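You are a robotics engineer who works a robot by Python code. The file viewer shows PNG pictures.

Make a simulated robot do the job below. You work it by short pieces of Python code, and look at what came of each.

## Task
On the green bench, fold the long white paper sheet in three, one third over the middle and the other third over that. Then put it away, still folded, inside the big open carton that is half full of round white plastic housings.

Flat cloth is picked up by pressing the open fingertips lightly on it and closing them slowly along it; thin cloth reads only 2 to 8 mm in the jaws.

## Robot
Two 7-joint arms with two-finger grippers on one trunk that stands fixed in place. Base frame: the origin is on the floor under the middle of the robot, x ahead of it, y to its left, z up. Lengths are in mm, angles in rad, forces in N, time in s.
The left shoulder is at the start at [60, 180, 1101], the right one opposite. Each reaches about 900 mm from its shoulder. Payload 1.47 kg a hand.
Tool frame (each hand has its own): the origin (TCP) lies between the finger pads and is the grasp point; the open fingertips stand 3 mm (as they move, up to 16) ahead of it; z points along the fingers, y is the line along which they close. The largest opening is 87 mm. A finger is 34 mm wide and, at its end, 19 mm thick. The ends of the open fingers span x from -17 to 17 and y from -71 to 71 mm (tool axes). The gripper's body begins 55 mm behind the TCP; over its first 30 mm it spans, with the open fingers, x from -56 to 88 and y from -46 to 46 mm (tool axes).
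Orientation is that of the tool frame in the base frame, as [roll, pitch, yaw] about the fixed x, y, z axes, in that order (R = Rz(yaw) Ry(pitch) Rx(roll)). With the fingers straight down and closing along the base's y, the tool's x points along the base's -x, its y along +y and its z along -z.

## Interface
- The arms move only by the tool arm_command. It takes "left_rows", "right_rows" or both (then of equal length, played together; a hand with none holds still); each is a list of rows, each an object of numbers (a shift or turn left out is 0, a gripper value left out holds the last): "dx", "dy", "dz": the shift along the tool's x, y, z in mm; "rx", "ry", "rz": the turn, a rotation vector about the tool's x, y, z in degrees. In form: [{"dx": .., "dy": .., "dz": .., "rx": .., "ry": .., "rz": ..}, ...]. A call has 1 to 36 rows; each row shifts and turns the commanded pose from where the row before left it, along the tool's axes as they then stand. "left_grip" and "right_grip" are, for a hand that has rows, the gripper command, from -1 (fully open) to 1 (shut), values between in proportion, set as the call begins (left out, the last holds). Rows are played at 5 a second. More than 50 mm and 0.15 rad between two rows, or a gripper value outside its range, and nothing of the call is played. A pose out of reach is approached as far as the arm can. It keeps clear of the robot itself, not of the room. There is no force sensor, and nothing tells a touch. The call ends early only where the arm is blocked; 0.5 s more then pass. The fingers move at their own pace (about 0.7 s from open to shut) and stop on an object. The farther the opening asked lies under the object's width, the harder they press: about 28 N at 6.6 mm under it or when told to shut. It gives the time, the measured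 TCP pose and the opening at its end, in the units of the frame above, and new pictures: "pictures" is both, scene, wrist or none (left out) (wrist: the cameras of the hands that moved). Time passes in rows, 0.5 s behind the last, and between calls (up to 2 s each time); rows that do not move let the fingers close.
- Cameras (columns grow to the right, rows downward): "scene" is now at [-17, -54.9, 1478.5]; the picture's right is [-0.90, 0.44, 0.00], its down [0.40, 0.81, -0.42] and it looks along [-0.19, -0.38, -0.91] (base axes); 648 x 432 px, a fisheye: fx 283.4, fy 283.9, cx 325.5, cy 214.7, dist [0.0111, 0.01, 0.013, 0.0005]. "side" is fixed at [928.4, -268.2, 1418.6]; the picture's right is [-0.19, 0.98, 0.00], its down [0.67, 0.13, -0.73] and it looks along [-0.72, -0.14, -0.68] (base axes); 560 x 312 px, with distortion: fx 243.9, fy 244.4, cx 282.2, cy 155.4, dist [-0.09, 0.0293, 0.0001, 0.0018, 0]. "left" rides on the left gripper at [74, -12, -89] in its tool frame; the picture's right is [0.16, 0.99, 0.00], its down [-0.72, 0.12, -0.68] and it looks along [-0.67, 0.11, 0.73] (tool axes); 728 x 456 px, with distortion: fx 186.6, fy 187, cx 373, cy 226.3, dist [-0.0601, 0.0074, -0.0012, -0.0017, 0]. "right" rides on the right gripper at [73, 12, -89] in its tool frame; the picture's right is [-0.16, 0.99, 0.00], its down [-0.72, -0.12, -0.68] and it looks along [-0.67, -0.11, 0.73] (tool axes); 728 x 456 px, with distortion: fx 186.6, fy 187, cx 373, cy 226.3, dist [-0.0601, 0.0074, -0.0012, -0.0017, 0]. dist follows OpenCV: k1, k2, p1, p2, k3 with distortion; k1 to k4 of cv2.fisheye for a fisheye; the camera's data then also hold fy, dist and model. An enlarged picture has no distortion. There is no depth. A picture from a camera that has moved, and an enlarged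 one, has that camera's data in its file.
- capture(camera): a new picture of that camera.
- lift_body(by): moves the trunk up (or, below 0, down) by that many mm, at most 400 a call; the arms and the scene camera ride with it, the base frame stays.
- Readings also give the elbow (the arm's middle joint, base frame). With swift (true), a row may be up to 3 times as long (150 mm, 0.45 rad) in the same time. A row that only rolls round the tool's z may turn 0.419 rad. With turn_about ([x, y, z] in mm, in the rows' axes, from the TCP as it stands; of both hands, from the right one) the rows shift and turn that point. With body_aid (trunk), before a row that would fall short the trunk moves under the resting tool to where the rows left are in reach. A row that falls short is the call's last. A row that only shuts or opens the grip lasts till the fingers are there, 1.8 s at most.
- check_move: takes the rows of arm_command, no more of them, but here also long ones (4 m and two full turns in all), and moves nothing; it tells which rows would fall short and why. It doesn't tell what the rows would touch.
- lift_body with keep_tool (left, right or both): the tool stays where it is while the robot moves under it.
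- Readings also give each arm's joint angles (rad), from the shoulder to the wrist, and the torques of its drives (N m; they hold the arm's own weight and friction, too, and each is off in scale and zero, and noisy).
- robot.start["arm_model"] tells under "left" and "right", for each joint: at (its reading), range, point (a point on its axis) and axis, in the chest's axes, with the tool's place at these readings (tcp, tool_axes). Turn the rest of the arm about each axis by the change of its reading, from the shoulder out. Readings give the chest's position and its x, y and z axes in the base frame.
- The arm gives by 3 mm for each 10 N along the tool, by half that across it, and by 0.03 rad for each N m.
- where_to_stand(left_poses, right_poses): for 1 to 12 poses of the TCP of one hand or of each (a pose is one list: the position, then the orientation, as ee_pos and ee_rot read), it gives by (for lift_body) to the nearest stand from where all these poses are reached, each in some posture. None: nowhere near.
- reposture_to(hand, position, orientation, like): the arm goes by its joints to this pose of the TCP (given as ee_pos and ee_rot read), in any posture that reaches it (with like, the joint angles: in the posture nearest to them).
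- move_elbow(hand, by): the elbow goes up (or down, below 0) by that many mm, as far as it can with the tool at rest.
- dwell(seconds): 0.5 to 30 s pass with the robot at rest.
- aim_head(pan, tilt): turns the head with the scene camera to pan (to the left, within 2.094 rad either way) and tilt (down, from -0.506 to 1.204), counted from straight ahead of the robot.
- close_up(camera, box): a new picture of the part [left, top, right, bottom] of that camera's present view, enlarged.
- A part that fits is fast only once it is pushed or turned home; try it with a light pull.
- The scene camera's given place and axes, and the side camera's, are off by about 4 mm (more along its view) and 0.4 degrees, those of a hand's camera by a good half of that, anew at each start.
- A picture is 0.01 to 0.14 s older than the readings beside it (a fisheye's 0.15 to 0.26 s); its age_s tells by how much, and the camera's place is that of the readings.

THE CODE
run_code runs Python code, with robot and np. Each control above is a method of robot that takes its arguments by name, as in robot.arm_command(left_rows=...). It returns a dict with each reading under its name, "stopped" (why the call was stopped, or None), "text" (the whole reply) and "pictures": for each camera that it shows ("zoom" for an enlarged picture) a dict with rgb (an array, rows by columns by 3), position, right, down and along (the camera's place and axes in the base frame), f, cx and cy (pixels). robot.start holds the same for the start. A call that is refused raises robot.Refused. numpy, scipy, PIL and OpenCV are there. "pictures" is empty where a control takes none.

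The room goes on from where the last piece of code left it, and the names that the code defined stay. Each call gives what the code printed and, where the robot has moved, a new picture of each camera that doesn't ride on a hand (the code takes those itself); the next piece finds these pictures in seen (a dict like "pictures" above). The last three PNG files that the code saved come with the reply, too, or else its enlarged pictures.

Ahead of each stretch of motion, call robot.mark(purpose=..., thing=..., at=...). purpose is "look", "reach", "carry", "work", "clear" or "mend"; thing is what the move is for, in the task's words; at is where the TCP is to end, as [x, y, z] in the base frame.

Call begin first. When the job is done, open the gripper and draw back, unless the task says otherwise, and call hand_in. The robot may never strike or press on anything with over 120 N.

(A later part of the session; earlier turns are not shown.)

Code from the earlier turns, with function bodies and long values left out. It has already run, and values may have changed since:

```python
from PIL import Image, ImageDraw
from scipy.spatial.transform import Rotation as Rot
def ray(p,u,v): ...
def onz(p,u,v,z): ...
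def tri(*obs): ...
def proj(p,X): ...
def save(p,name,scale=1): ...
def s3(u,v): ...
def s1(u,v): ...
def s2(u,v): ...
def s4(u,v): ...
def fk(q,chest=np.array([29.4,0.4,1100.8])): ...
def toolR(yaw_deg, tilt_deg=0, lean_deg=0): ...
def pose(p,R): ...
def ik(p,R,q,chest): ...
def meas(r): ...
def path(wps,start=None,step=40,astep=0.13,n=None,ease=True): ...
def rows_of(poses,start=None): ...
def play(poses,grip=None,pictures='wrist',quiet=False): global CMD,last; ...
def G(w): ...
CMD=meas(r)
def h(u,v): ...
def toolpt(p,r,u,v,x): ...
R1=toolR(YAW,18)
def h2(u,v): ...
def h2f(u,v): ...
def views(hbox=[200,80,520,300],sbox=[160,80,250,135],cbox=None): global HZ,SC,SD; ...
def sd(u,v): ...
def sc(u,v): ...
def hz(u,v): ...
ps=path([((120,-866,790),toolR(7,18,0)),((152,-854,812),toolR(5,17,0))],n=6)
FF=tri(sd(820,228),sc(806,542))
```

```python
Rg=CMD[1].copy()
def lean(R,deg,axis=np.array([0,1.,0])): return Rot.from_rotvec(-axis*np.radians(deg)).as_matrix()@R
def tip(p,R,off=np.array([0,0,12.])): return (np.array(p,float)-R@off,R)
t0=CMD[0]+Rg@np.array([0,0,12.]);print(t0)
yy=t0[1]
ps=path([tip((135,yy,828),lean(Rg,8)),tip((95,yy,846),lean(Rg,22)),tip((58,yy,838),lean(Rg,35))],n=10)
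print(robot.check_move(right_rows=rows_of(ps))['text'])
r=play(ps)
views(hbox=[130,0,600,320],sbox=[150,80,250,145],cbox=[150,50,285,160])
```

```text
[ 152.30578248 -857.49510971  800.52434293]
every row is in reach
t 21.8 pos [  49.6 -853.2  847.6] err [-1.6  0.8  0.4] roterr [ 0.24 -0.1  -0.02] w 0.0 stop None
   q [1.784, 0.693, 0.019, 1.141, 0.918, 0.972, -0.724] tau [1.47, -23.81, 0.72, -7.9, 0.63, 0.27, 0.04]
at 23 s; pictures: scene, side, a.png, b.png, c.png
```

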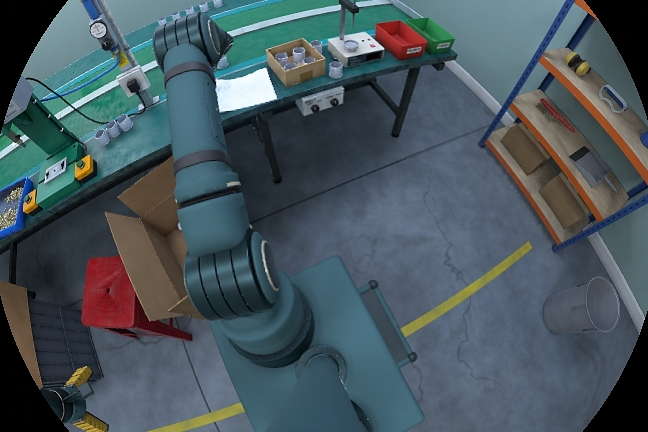

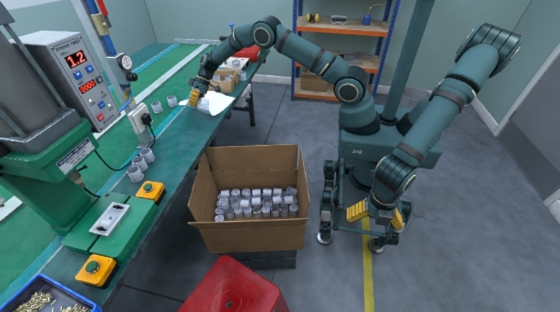

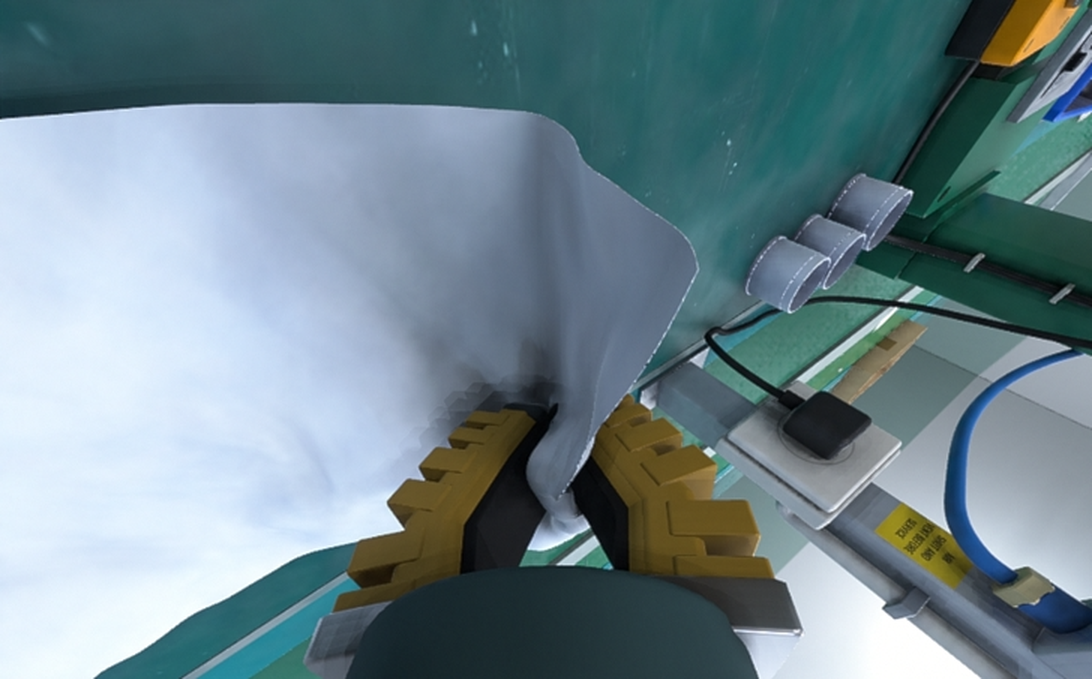

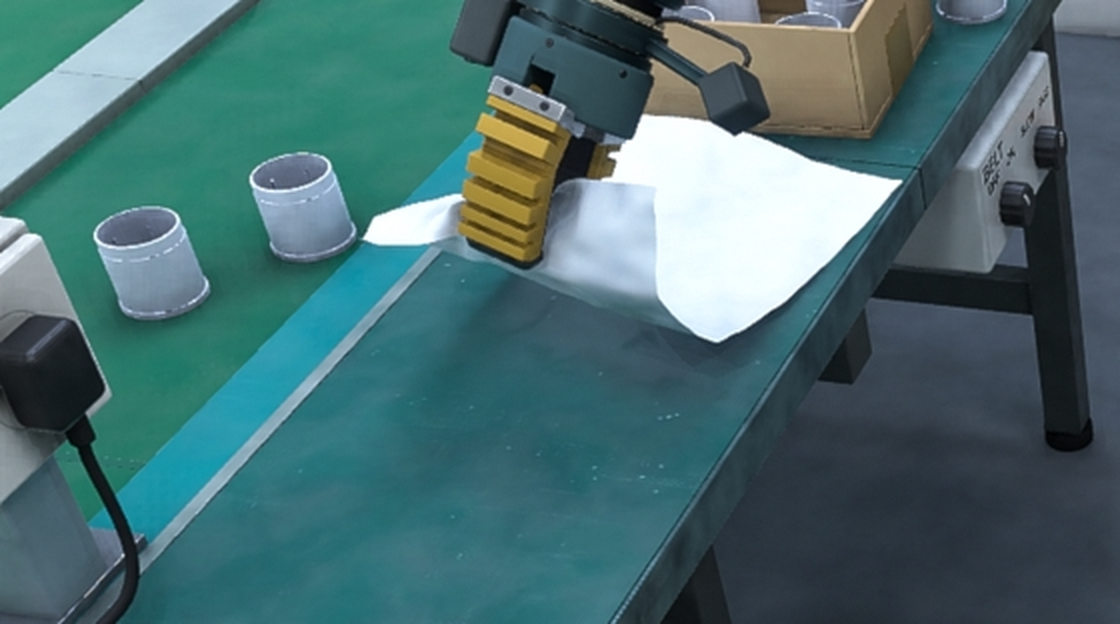

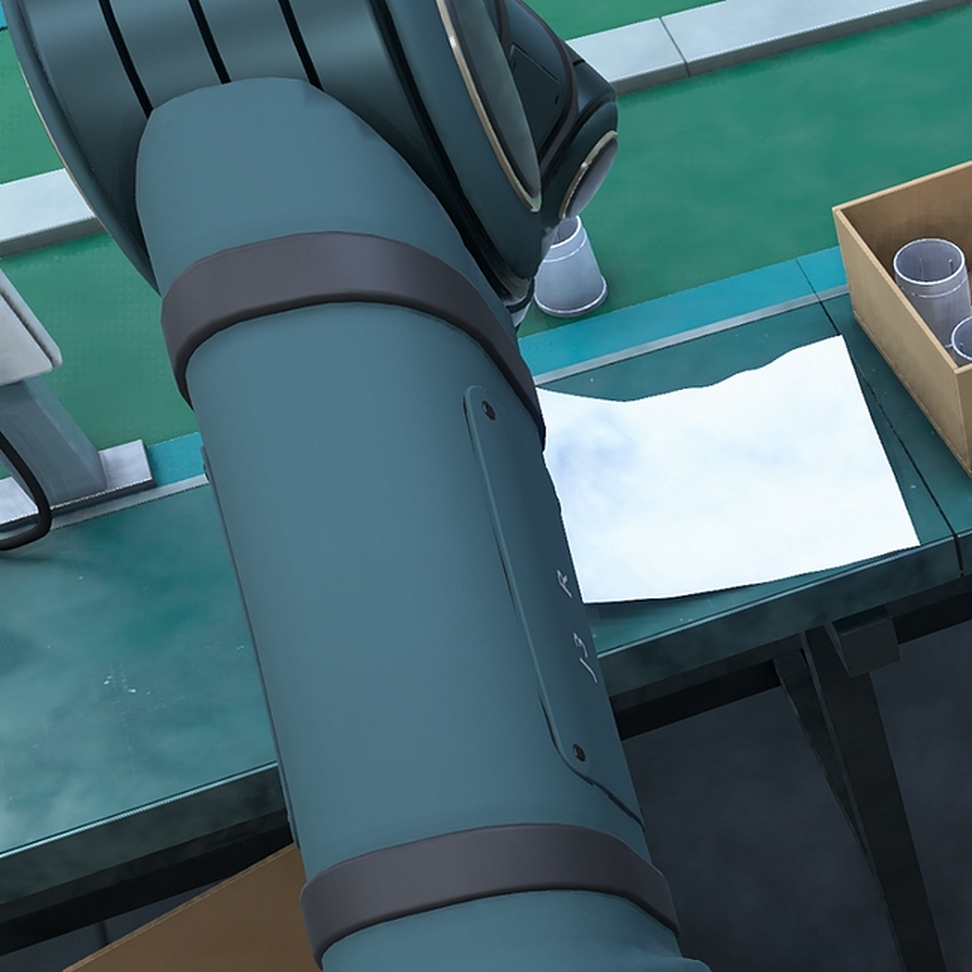

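```python
HF=robot.capture(camera='right')['pictures']['right'];save(HF,'a.png',1.8)
SD=robot.close_up(camera='side',box=[175,85,240,125])['pictures']['zoom'];save(SD,'b.png',2.2)
HW=robot.close_up(camera='right',box=[0,0,330,400])['pictures']['zoom'];save(HW,'c.png',1.5)
print(HF['position'])
```

```text
[  17.3 -757.   901.1]
at 27 s; pictures: a.png, b.png, c.png
```

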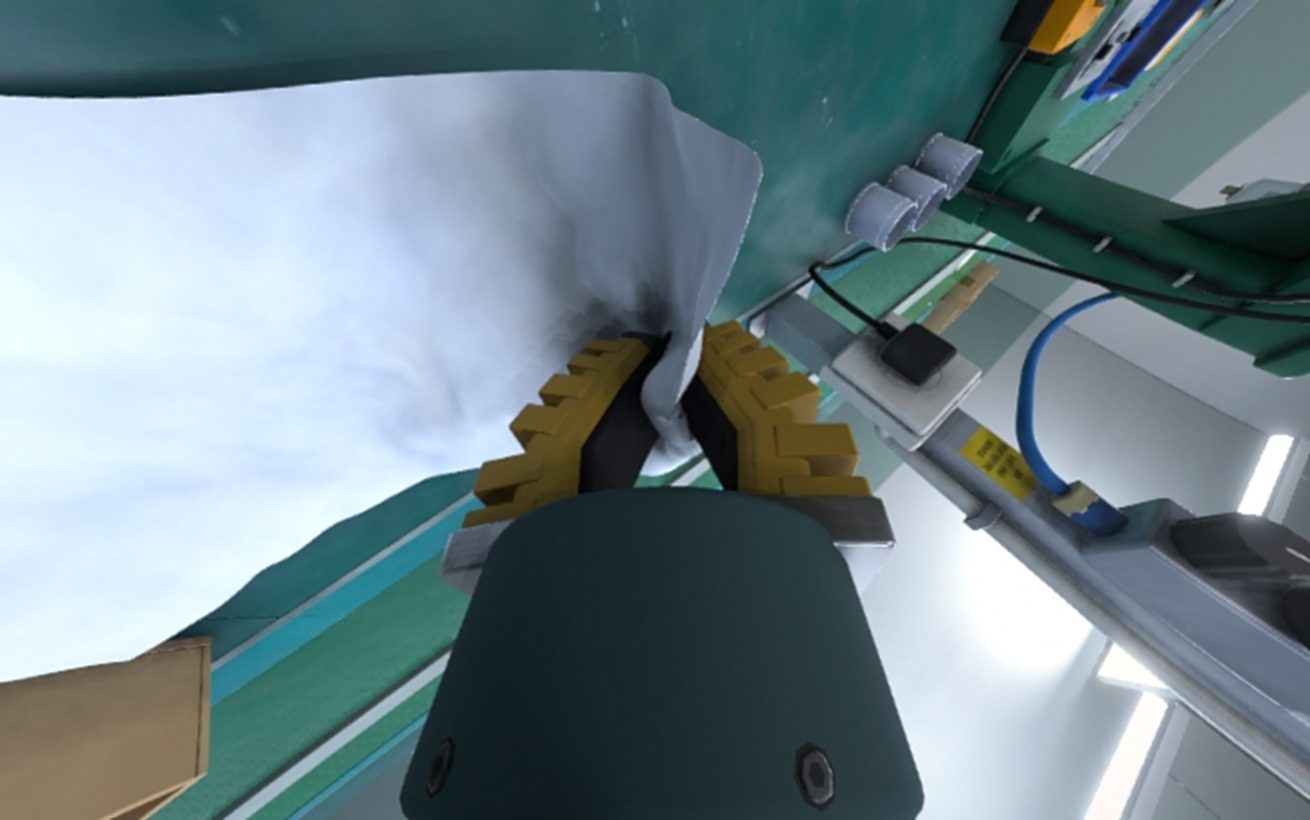

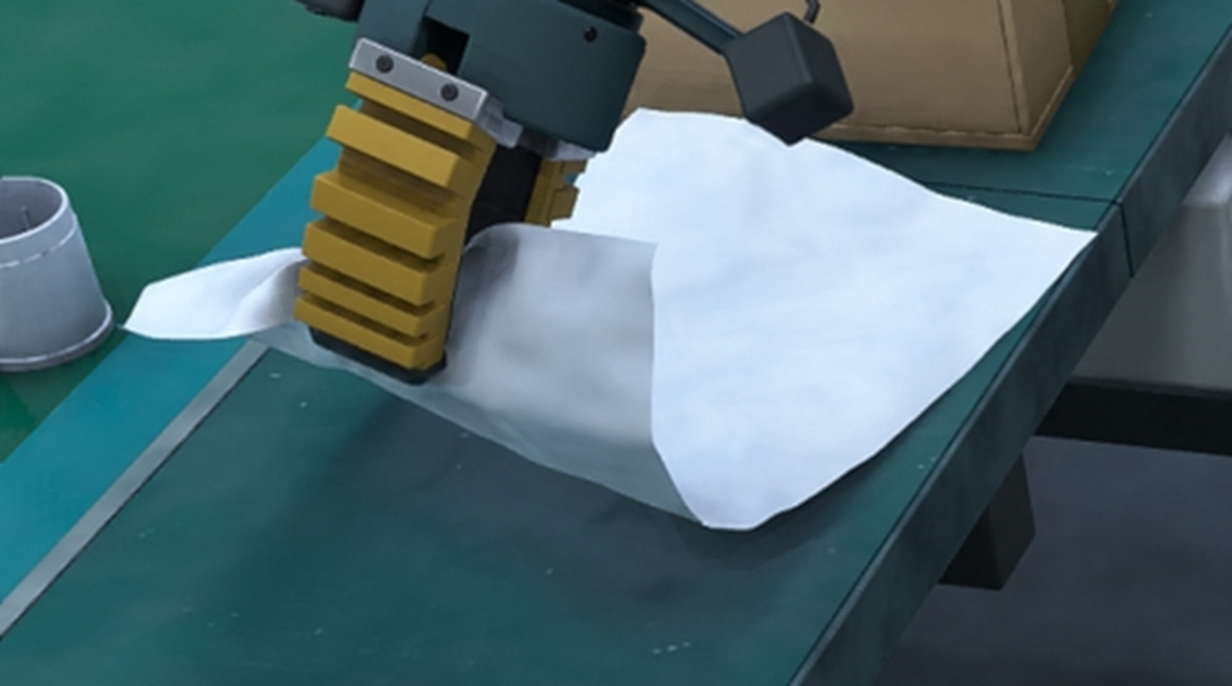

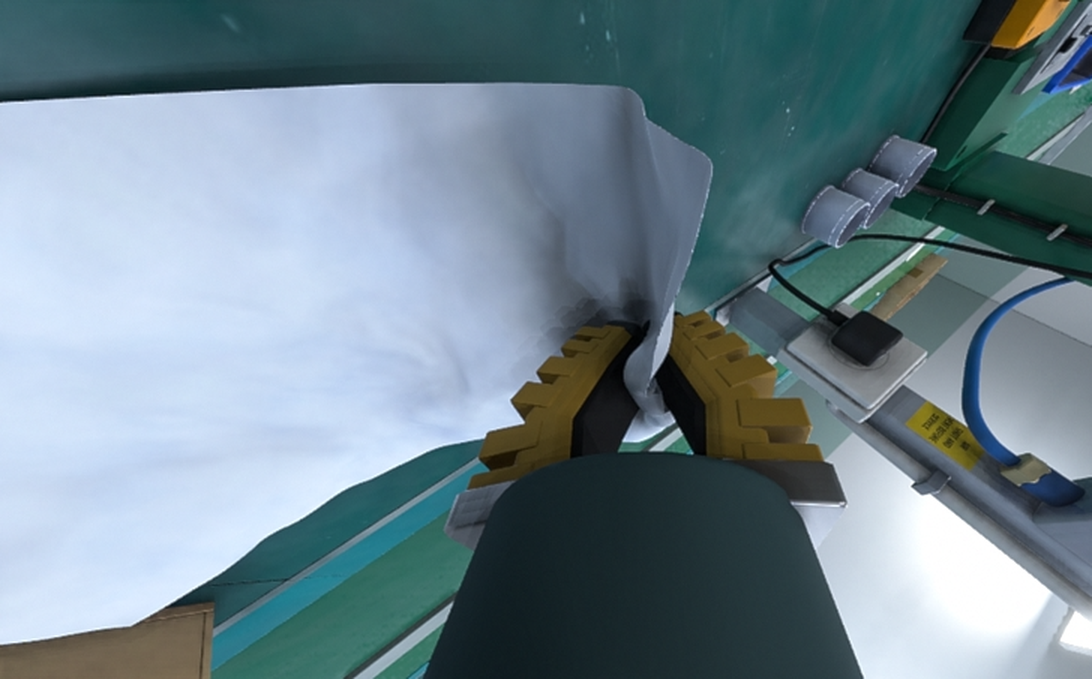

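```python
SDo=SD
views(hbox=[130,0,600,320],sbox=[150,80,250,145],cbox=[150,50,285,160])
def match(pa,pts_a,pb,poly_b):
    poly=np.array(poly_b,float);t=np.linspace(0,len(poly)-1,300)
    dense=np.stack([np.interp(t,np.arange(len(poly)),poly[:,i]) for i in (0,1)],1)
    out=[]
    for a in pts_a:
        best=min((tri((pa,*a),(pb,*b)) for b in dense),key=lambda x:x[1][0]);out.append(best)
    return out
hp=np.array([(0,95),(100,97),(200,93),(300,86),(400,76),(500,71),(600,71),(645,74),(668,92),(673,108),(720,130),(755,152),(763,168)])/1.8
sp=np.array([(1097,232),(1030,310),(945,385),(875,455),(800,500),(750,528),(705,524),(680,485),(653,440),(654,340),(652,265),(658,243)])/2.2
for a,o in zip(sp,match(SDo,sp,HF,hp)): print(a*2.2,o)
```

```text
[1097.  232.] (array([ -29.3, -724. ,  830.3]), [43.8, 43.8])
[1030.  310.] (array([ -35.1, -737.7,  802. ]), [31.6, 31.6])
[945. 385.] (array([ -37.6, -753.3,  776.9]), [16.6, 16.6])
[875. 455.] (array([ -39.3, -766.6,  753.8]), [3.5, 3.5])
[800. 500.] (array([  -7.3, -773.1,  758.6]), [0.0, 0.0])
[750. 528.] (array([  18.9, -776.6,  765.3]), [0.0, 0.0])
[705. 524.] (array([  39.8, -778.4,  780. ]), [0.1, 0.1])
[680. 485.] (array([  49.6, -777.7,  799.3]), [0.1, 0.1])
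[653. 440.] (array([  59.6, -776.9,  820.2]), [0.0, 0.0])
[654. 340.] (array([  53.7, -773. ,  848.4]), [0.0, 0.0])
[652. 265.] (array([  47.1, -772.3,  867.5]), [0.0, 0.0])
[658. 243.] (array([  44. , -770.8,  872.6]), [0.0, 0.0])
at 30 s; pictures: a.png, b.png, c.png
```

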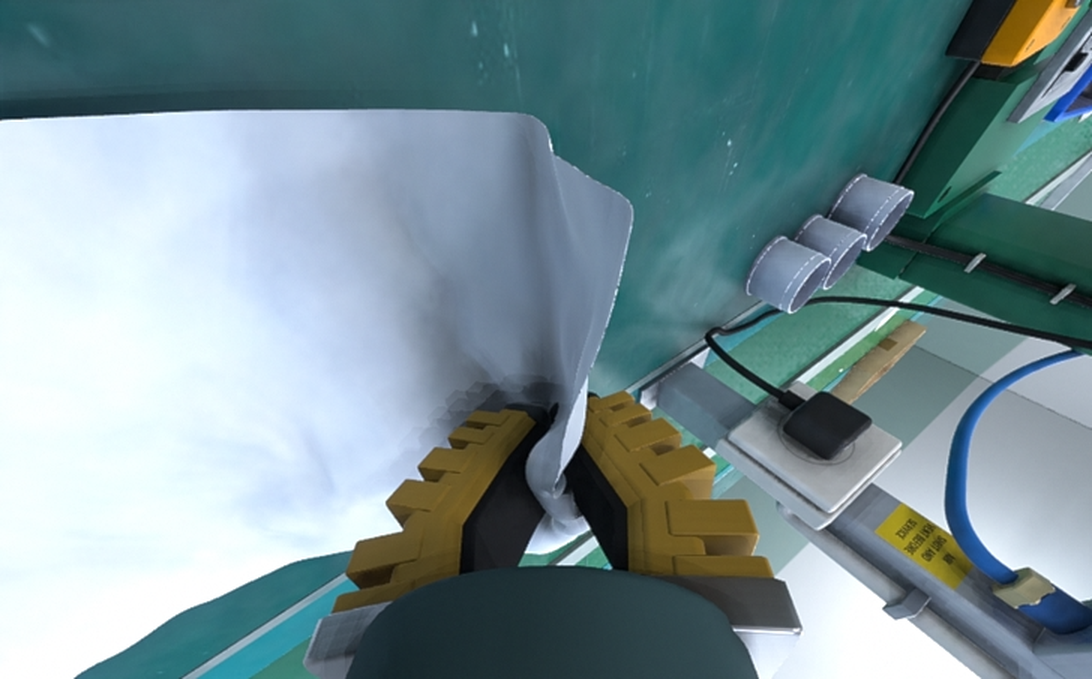

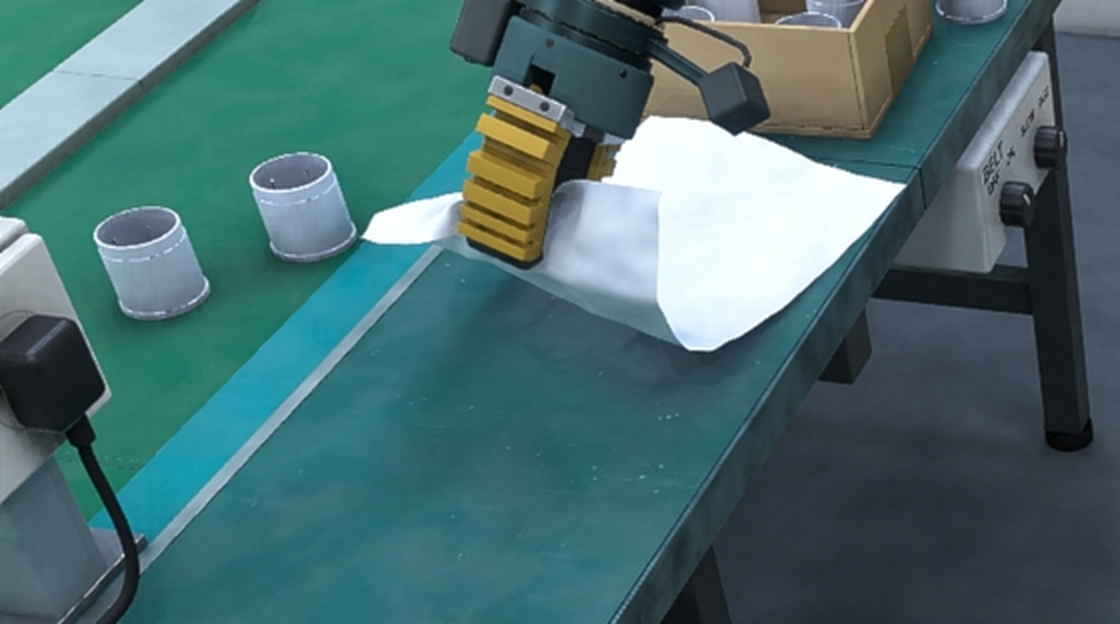

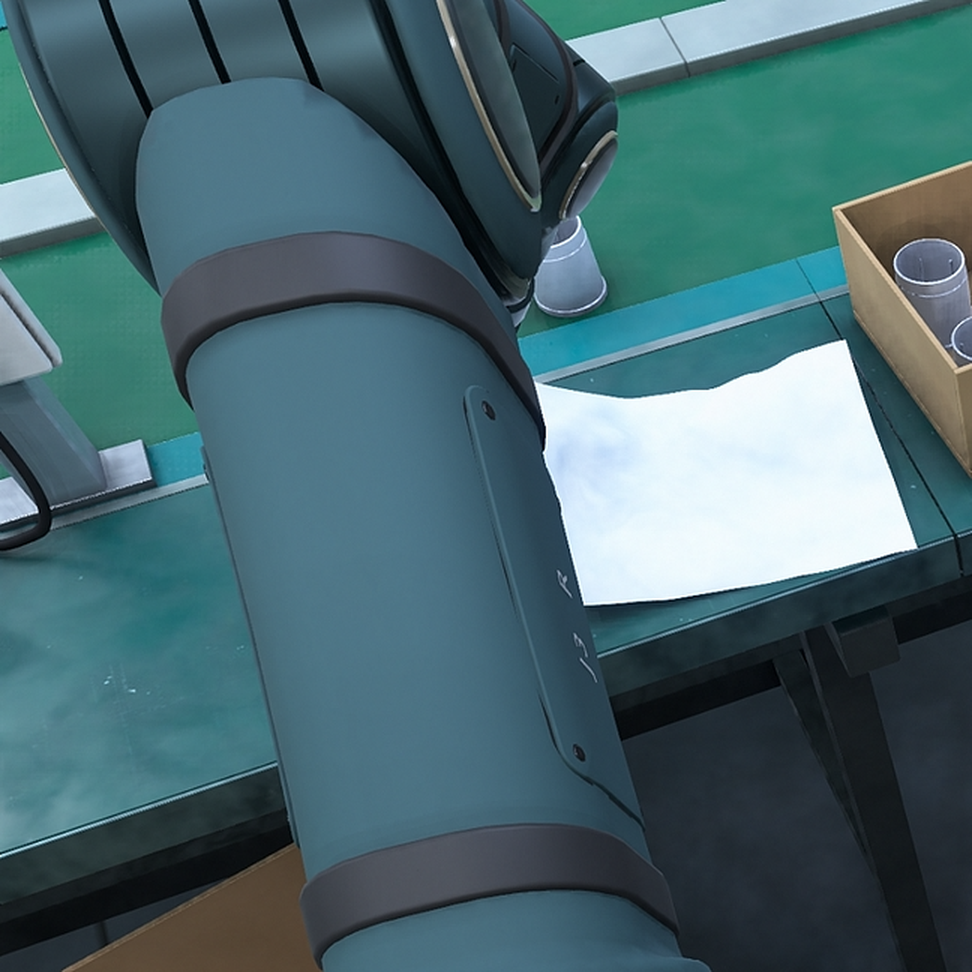

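```python
from scipy.optimize import minimize
import PIL.ImageDraw as D
def sim(traj,Lb,mu,L=281,n=20,exit0=0,kc=1.0,wmul=None,stiff=None,wall=None,th=None):
    ds=L/n;B=Lb**3;w=np.ones(n)*ds;w[-1]*=.5
    if wmul is not None: w=w*wmul
    kb=np.ones(n-1)*B/ds*(1 if stiff is None else stiff)
    th=np.zeros(n) if th is None else th.copy();out=[];xp=None;N=w.copy();kp=60.
    for (gx,gz,ln) in traj:
        a0=np.radians(ln+exit0)
        def pos(t): return gx-ds*np.cumsum(np.cos(t)),gz-ds*np.cumsum(np.sin(t))
        if xp is None: xp=pos(th)[0]
        for it in range(3):
            def f(t):
                x,z=pos(t);d=np.diff(t);pen=np.minimum(z,0);s=np.sqrt((x-xp)**2+.05**2)
                E=.5*(kb*d*d).sum()+.5*kc*B/ds*(t[0]-a0)**2+(w*z).sum()+.5*kp*(pen**2).sum()+mu*(N*s).sum()
                fx=mu*N*(x-xp)/s;fz=w+kp*pen
                if wall is not None:
                    pw=np.minimum(x-wall,0);E+=.5*kp*(pw**2).sum();fx=fx+kp*pw
                g=ds*np.sin(t)*np.cumsum(fx[::-1])[::-1]-ds*np.cos(t)*np.cumsum(fz[::-1])[::-1]
                g[1:]+=kb*d;g[:-1]-=kb*d;g[0]+=kc*B/ds*(t[0]-a0)
                return E/1e3,g/1e3
            th=minimize(f,th,jac=True,method='BFGS',options=dict(maxiter=200,gtol=1e-4)).x
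            x,z=pos(th);N=.4*N+.6*(-kp*np.minimum(z,0))
        xp=x;out.append((np.r_[gx,x],np.r_[gz,z]))
    return out
def dens(w,step=6):
    w=np.array(w,float);o=[w[0]]
    for a,b in zip(w[:-1],w[1:]):
        k=int(np.ceil(max(np.linalg.norm(b[:2]-a[:2]),abs(b[2]-a[2]))/step));o+= [a+(b-a)*(i+1)/k for i in range(k)]
    return o
done=[(100,1,0),(152,45,0),(135,75,8),(95,93,22),(58,85,35)]
for Lb in (35,50,65):
  for mu in (.3,.6,1.):
    for ex in (0,45):
        o=sim(dens(done),Lb,mu,exit0=ex);print(Lb,mu,ex,'far end',round(o[-1][0][-1]),end=' | ')
    print()
```

```text
35 0.3 0 far end -117 | 35 0.3 45 far end -114 | 
35 0.6 0 far end -119 | 35 0.6 45 far end -116 | 
35 1.0 0 far end -119 | 35 1.0 45 far end -118 | 
50 0.3 0 far end -177 | 50 0.3 45 far end -139 | 
50 0.6 0 far end -121 | 50 0.6 45 far end -117 | 
50 1.0 0 far end -121 | 50 1.0 45 far end -118 | 
65 0.3 0 far end -189 | 65 0.3 45 far end -172 | 
65 0.6 0 far end -179 | 65 0.6 45 far end -118 | 
65 1.0 0 far end -122 | 65 1.0 45 far end -119 |
at 30 s; pictures: none, as the robot has not moved
```

```python
def draw(outs,name):
    im=Image.new('RGB',(1300,240*((len(outs)+1)//2)),'white');d=D.Draw(im)
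    for k,(lab,o) in enumerate(outs):
        ox=650*(k%2)+430;oy=240*(k//2)+225
        d.line([ox-420,oy,ox+210,oy],fill='gray');d.text((ox-420,oy-215),lab+' end %.0f apex %.0f'%(o[-1][0][-1],o[-1][0].max()),fill='black')
        for j in list(range(0,len(o),4))+[len(o)-1]:
            x,z=o[j];c=(255,0,0) if j==len(o)-1 else (0,int(200*j/len(o)),200)
            d.line(list(zip(ox+1.3*x,oy-1.3*z)),fill=c)
    im.save(name)
plans={'direct':[(20,80,45),(-10,50,45),(-10,15,35)],
 'lean70':[(58,110,70),(20,110,80),(-5,70,70),(10,40,50),(20,15,35)],
 'high':[(58,150,55),(10,150,60),(0,90,60),(20,45,50),(35,15,35)]}
outs=[]
for nm,pl in plans.items():
    for Lb,mu in ((50,.3),(65,.6)):
        o=sim(dens(done+pl),Lb,mu);outs.append((f'{nm} {Lb} {mu}',o[len(dens(done))-1:]))
for Lb,mu in ((50,.3),(65,.6)):
    o=sim(dens(done+[(0,85,45),(-35,60,45),(-35,15,35)]),Lb,mu,wall=-223);outs.append((f'wall {Lb} {mu}',o[len(dens(done))-1:]))
draw(outs,'a.png')
```

```text
at 30 s; pictures: a.png
```

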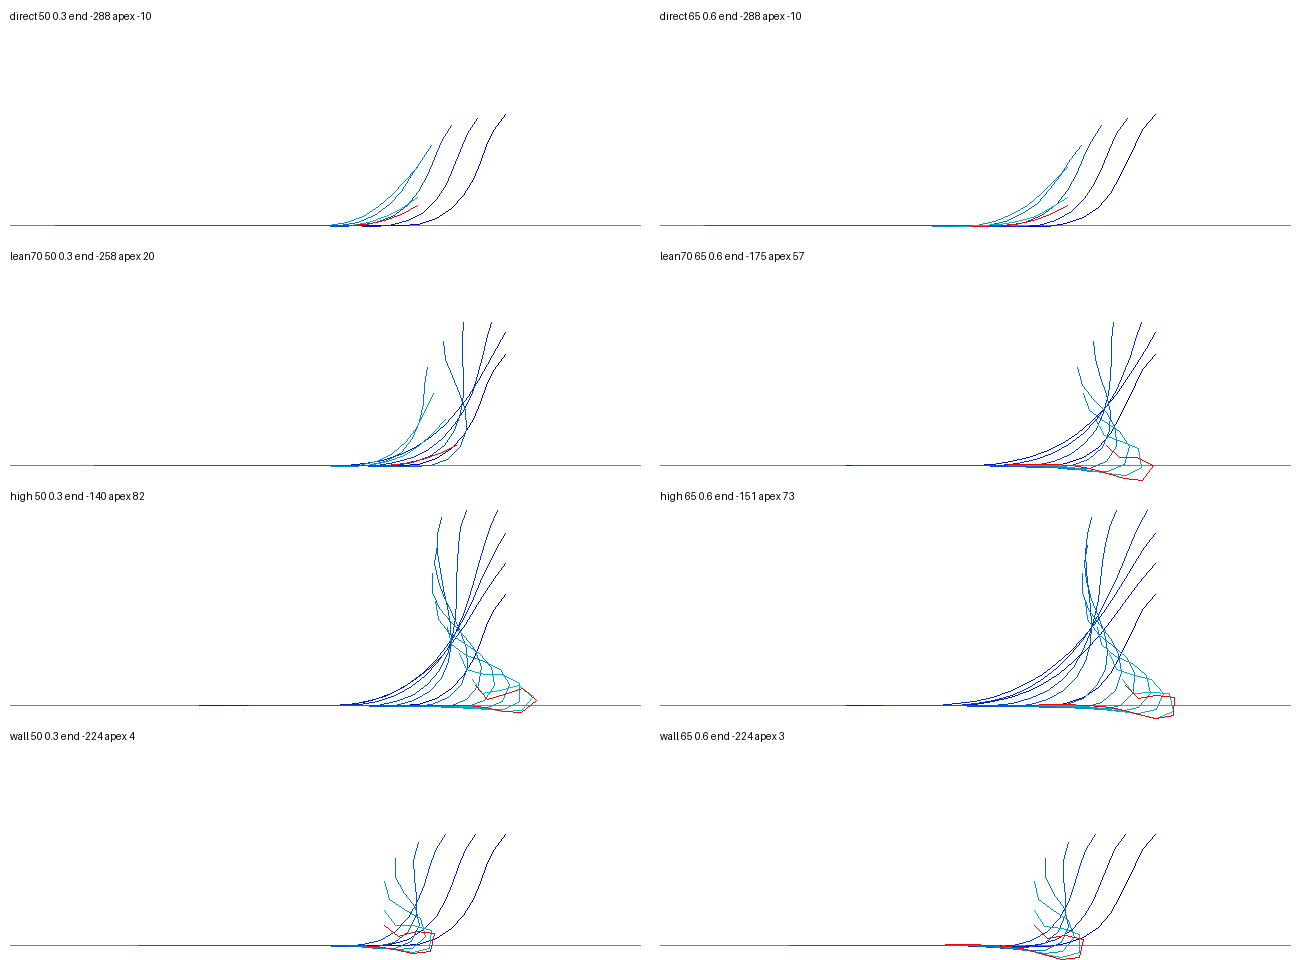

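```python
def yawR(R,deg): return Rot.from_euler('z',deg,degrees=True).as_matrix()@R
ps=path([tip((66,-858,875),yawR(lean(Rg,47),1.5)),tip((55,-860,902),yawR(lean(Rg,56),3)),tip((18,-861,900),yawR(lean(Rg,60),3))],n=12)
c=robot.check_move(right_rows=rows_of(ps));print(c['text'])
if 'every row' in c['text']:
    r=play(ps)
    views(hbox=[100,0,600,340],sbox=[150,70,250,135],cbox=[150,50,285,160])
```

```text
every row is in reach
t 35.0 pos [   8.3 -857.2  904.9] err [ 0.6  0.8 -0.6] roterr [ 0.14  0.08 -0.06] w 0.0 stop None
   q [1.99, 0.843, 0.168, 0.873, 1.108, 1.396, -0.688] tau [2.9, -25.1, 1.39, -7.73, 1.03, 0.42, 0.0]
at 36 s; pictures: scene, side, a.png, b.png, c.png
```

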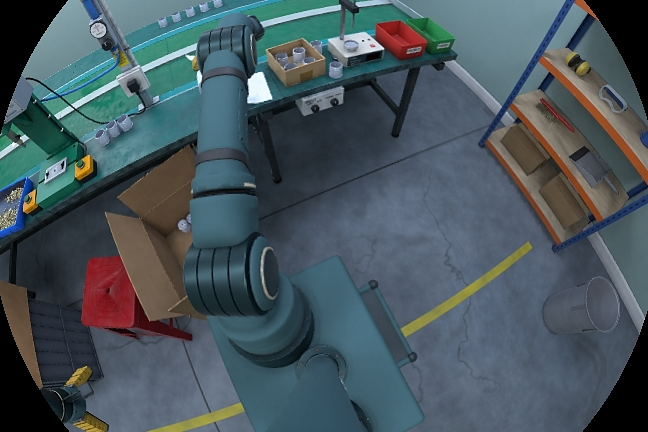

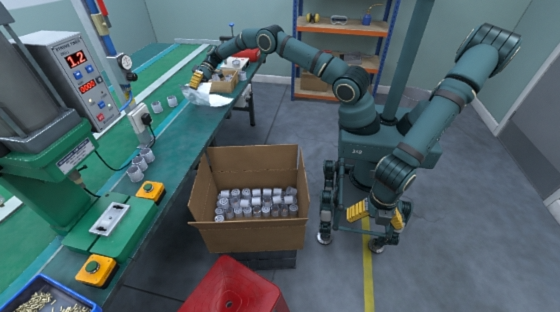

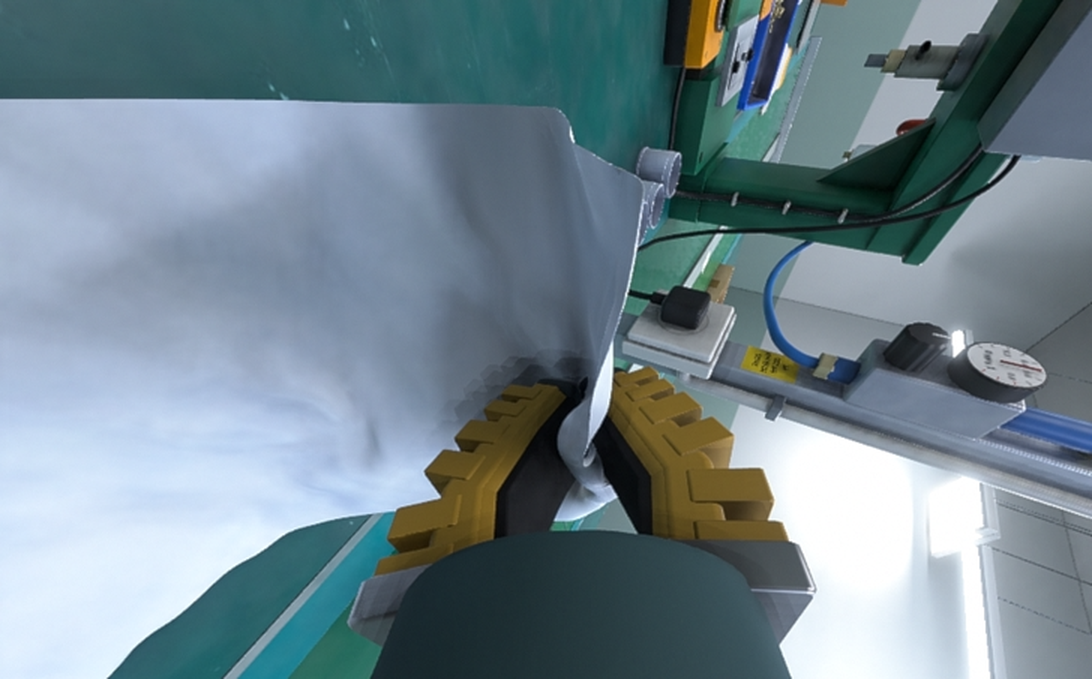

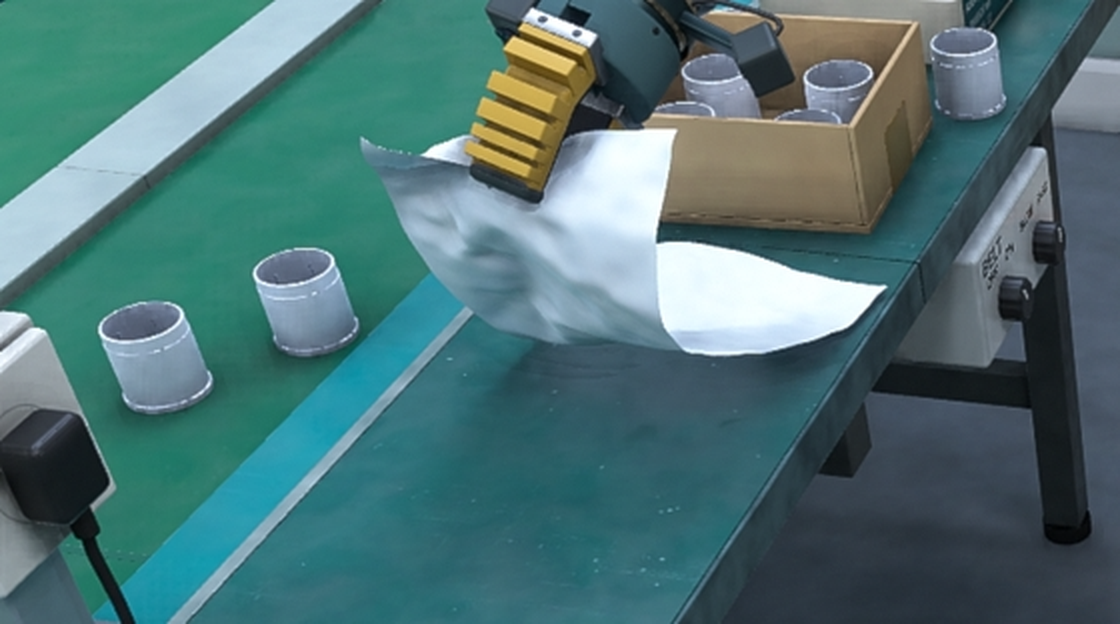

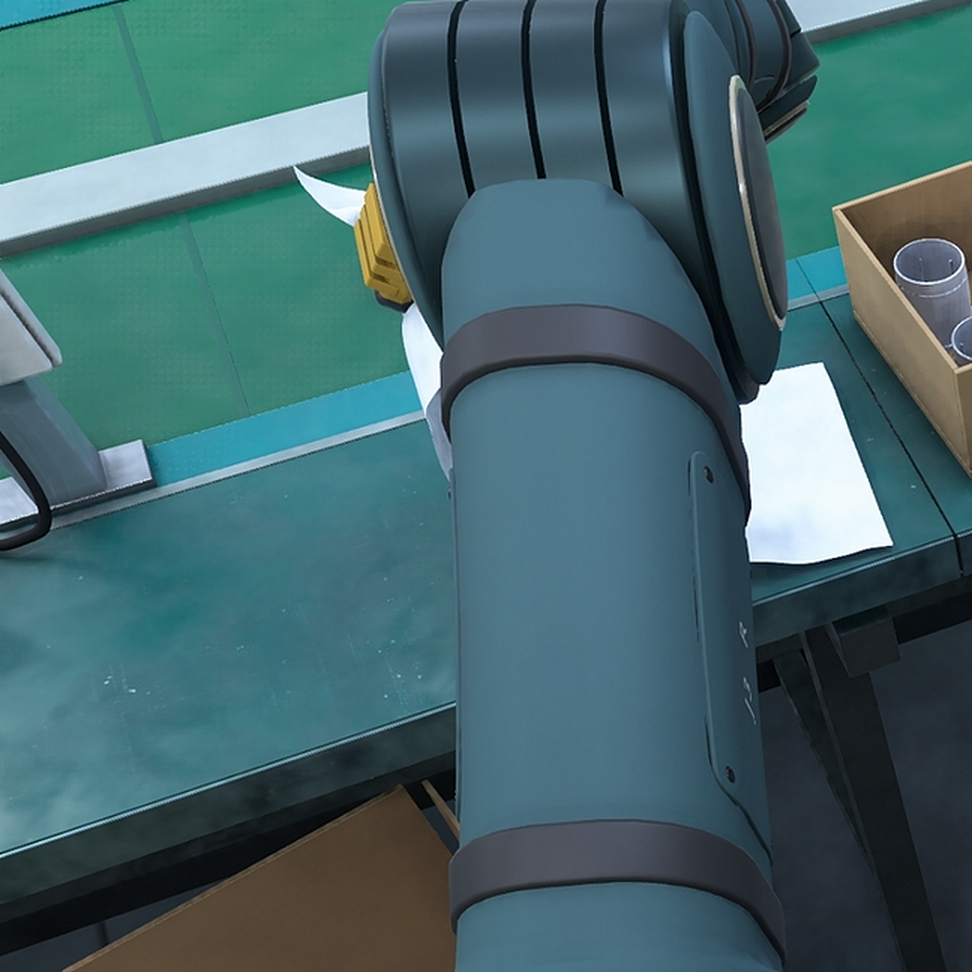

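```python
HF=robot.capture(camera='right')['pictures']['right'];save(HF,'a.png',1.8)
SD=robot.close_up(camera='side',box=[175,75,240,115])['pictures']['zoom'];save(SD,'b.png',2.2)
def edge_hand(p,us,v0=0,v1=120,thr=None):
    im=p['rgb'].astype(float);out=[]
    for u in us:
        col=im[v0:v1,u,0];k=np.argmax(np.convolve(col,[1,1,-1,-1],'valid'));out.append((u,v0+k+1.5))
    return np.array(out)
hp=edge_hand(HF,range(2,360,25));print(hp.tolist())
```

```text
[[2.0, 42.5], [27.0, 45.5], [52.0, 46.5], [77.0, 47.5], [102.0, 47.5], [127.0, 47.5], [152.0, 46.5], [177.0, 44.5], [202.0, 43.5], [227.0, 42.5], [252.0, 41.5], [277.0, 40.5], [302.0, 39.5], [327.0, 39.5], [352.0, 40.5]]
at 37 s; pictures: a.png, b.png
```

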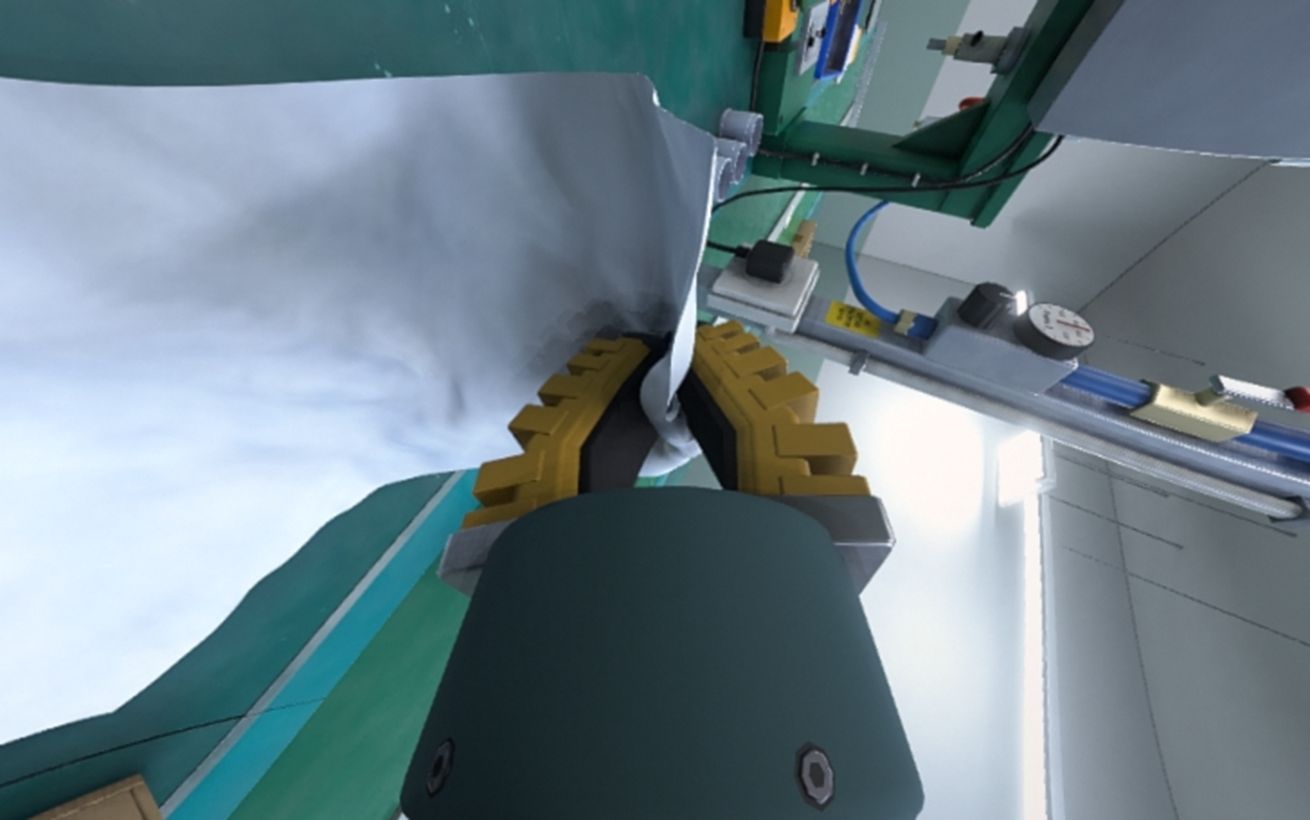

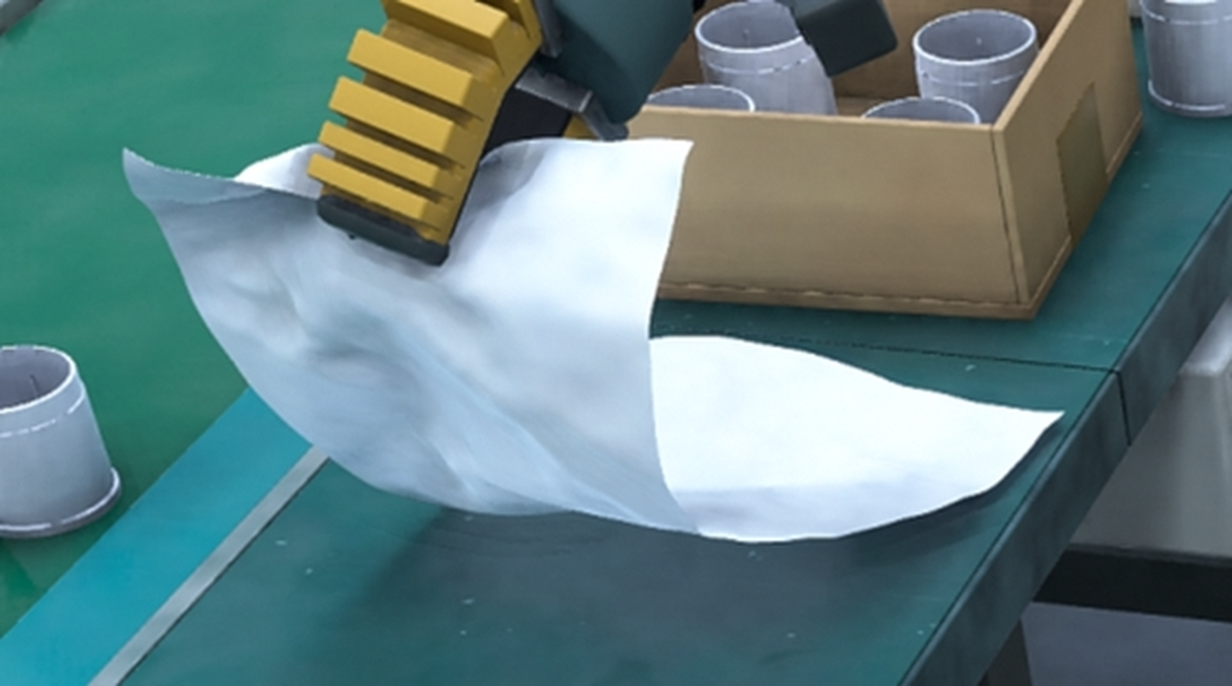

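```python
hp2=np.r_[hp,np.array([(652,88),(660,108),(690,124),(715,137)])/1.8]
sp=np.array([(1063,413),(990,487),(900,522),(830,537),(760,541),(700,532),(668,488),(652,400),(648,330),(665,255),(692,143)])/2.2
for a,o in zip(sp,match(SD,sp,HF,hp2)): print(a*2.2,o)
print('back')
hb=np.array([(115,712),(190,655),(260,580),(330,520),(385,484),(470,468)])/1.8
sp=np.array([(124,150),(135,195),(175,255),(215,335),(270,405),(330,458),(400,495),(470,512)])/2.2
for a,o in zip(sp,match(SD,sp,HF,hb)): print(a*2.2,o, 'at y=-940',(lambda o,d:(o+d*(-940-o[1])/d[1]).round())(*ray(SD,*a)))
print('FB',onz(HF,115/1.8,712/1.8,756).round(),onz(*sc(823,362),756).round(),'FF',onz(SD,1063/2.2,413/2.2,756).round(),onz(*sc(892,545),756).round())
print('NB corner',tri((SD,124/2.2,150/2.2),sc(295,167)))
```

```text
[1063.  413.] (array([ -51.7, -736.6,  822.5]), [37.0, 37.0])
[990. 487.] (array([ -45.8, -748.8,  799.4]), [25.8, 25.8])
[900. 522.] (array([ -39.9, -762.1,  789.4]), [12.3, 12.3])
[830. 537.] (array([ -35.5, -771.9,  786. ]), [1.9, 1.9])
[760. 541.] (array([  -8.1, -777.8,  800.4]), [0.1, 0.1])
[700. 532.] (array([  17.9, -781.7,  818.5]), [0.0, 0.0])
[668. 488.] (array([  27.9, -782.8,  838.3]), [0.0, 0.0])
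[652. 400.] (array([  27.8, -781.5,  865.9]), [0.0, 0.0])
[648. 330.] (array([  23.6, -780.2,  885. ]), [0.0, 0.0])
[665. 255.] (array([  10.8, -777.4,  901. ]), [0.0, 0.0])
[692. 143.] (array([ -13.4, -775.4,  922.1]), [0.0, 0.0])
back
[124. 150.] (array([ -42.1, -939.7,  853.9]), [45.9, 45.9]) at y=-940 [  -0. -940.  911.]
[135. 195.] (array([ -42.3, -944.6,  843.2]), [40.7, 40.7]) at y=-940 [   1. -940.  898.]
[175. 255.] (array([ -42.9, -944.6,  831.2]), [31.4, 31.4]) at y=-940 [  -8. -940.  875.]
[215. 335.] (array([ -43. , -947.4,  814. ]), [20.0, 20.0]) at y=-940 [ -15. -940.  847.]
[270. 405.] (array([ -42.9, -943.8,  801.2]), [7.8, 7.8]) at y=-940 [ -31. -940.  815.]
[330. 458.] (array([ -50. , -938.5,  786.2]), [0.0, 0.0]) at y=-940 [ -52. -940.  785.]
[400. 495.] (array([ -75.8, -935.3,  758.6]), [0.0, 0.0]) at y=-940 [ -83. -940.  754.]
[470. 512.] (array([ -254.9, -1027.2,   636.6]), [0.0, 0.0]) at y=-940 [-119. -940.  727.]
FB [-190. -920.  756.] [-192. -933.  756.] FF [-169. -748.  756.] [-173. -764.  756.]
NB corner (array([  41.2, -911.8,  938.8]), [5.3, 5.3])
at 37 s; pictures: none, as the robot has not moved
```

```python
done2=done+[(66,122,47),(55,149,56),(18,147,60)]
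n1=len(dens(done));n0=len(dens(done[:2]))
for Lb in (55,70,85):
  for mu in (.15,.3,.5):
    for ex in (0,25):
        o=sim(dens(done2),Lb,mu,exit0=ex,L=285);x,z=o[-1]
        print(Lb,mu,ex,'ends',round(o[n0-1][0][-1]),round(o[n1-1][0][-1]),round(x[-1]),'x@z=35,65,95',np.interp([35,65,95],z[::-1],x[::-1]).round(),end=' | ')
    print()
print('observed ends -128 -190 -180; x@z ', (-35-50)/2,(18-31)/2,(28-15)/2)
```

```text
55 0.15 0 ends -124 -191 -165 x@z=35,65,95 [-9.  3.  7.] | 55 0.15 25 ends -122 -184 -152 x@z=35,65,95 [ 7. 16. 18.] | 
55 0.3 0 ends -124 -187 -149 x@z=35,65,95 [ 8. 14. 13.] | 55 0.3 25 ends -123 -177 -142 x@z=35,65,95 [16. 23. 22.] | 
55 0.5 0 ends -124 -128 -128 x@z=35,65,95 [26. 27. 20.] | 55 0.5 25 ends -123 -124 -124 x@z=35,65,95 [31. 34. 28.] | 
70 0.15 0 ends -125 -197 -183 x@z=35,65,95 [-31. -12.  -1.] | 70 0.15 25 ends -124 -190 -168 x@z=35,65,95 [-11.   5.  13.] | 
70 0.3 0 ends -125 -195 -173 x@z=35,65,95 [-18.  -4.   4.] | 70 0.3 25 ends -124 -187 -152 x@z=35,65,95 [ 6. 17. 19.] | 
70 0.5 0 ends -126 -192 -159 x@z=35,65,95 [-2.  7. 10.] | 70 0.5 25 ends -124 -181 -150 x@z=35,65,95 [ 9. 19. 20.] | 
85 0.15 0 ends -126 -201 -193 x@z=35,65,95 [-47. -22.  -6.] | 85 0.15 25 ends -124 -193 -177 x@z=35,65,95 [-23.  -2.   9.] | 
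85 0.3 0 ends -126 -200 -188 x@z=35,65,95 [-40. -18.  -4.] | 85 0.3 25 ends -125 -192 -170 x@z=35,65,95 [-13.   4.  12.] | 
85 0.5 0 ends -127 -198 -177 x@z=35,65,95 [-23.  -7.   2.] | 85 0.5 25 ends -125 -189 -153 x@z=35,65,95 [ 5. 17. 19.] | 
observed ends -128 -190 -180; x@z  -42.5 -6.5 6.5
at 37 s; pictures: none, as the robot has not moved
```

```python
def tiltR(R,deg): return Rot.from_euler('x',-deg,degrees=True).as_matrix()@R
outs=[]
for Lb,mu in ((70,.15),(85,.3)):
    o=sim(dens(done2+[(-28,125,58),(-60,95,58),(-58,55,50),(-40,22,35)]),Lb,mu,L=285,wall=-227);outs.append((f'wall {Lb} {mu}',o[len(dens(done2))-1:]))
draw(outs,'d.png')
ps=path([tip((-30,-866,880),tiltR(yawR(lean(Rg,57),3),6))],n=6)
c=robot.check_move(right_rows=rows_of(ps));print(c['text'])
if 'every row' in c['text']:
    r=play(ps)
    views(hbox=[0,0,500,456],sbox=[175,72,245,115],cbox=[200,50,300,130])
```

```text
every row is in reach
t 38.3 pos [ -42.5 -864.5  882.9] err [-2.5 -2.1 -2.7] roterr [ 0.13  0.22 -0.24] w 0.0 stop None
   q [2.04, 0.932, 0.161, 0.754, 1.103, 1.407, -0.787] tau [2.81, -25.52, 1.01, -7.73, 0.93, 0.4, 0.03]
at 38 s; pictures: scene, side, a.png, b.png, c.png
```

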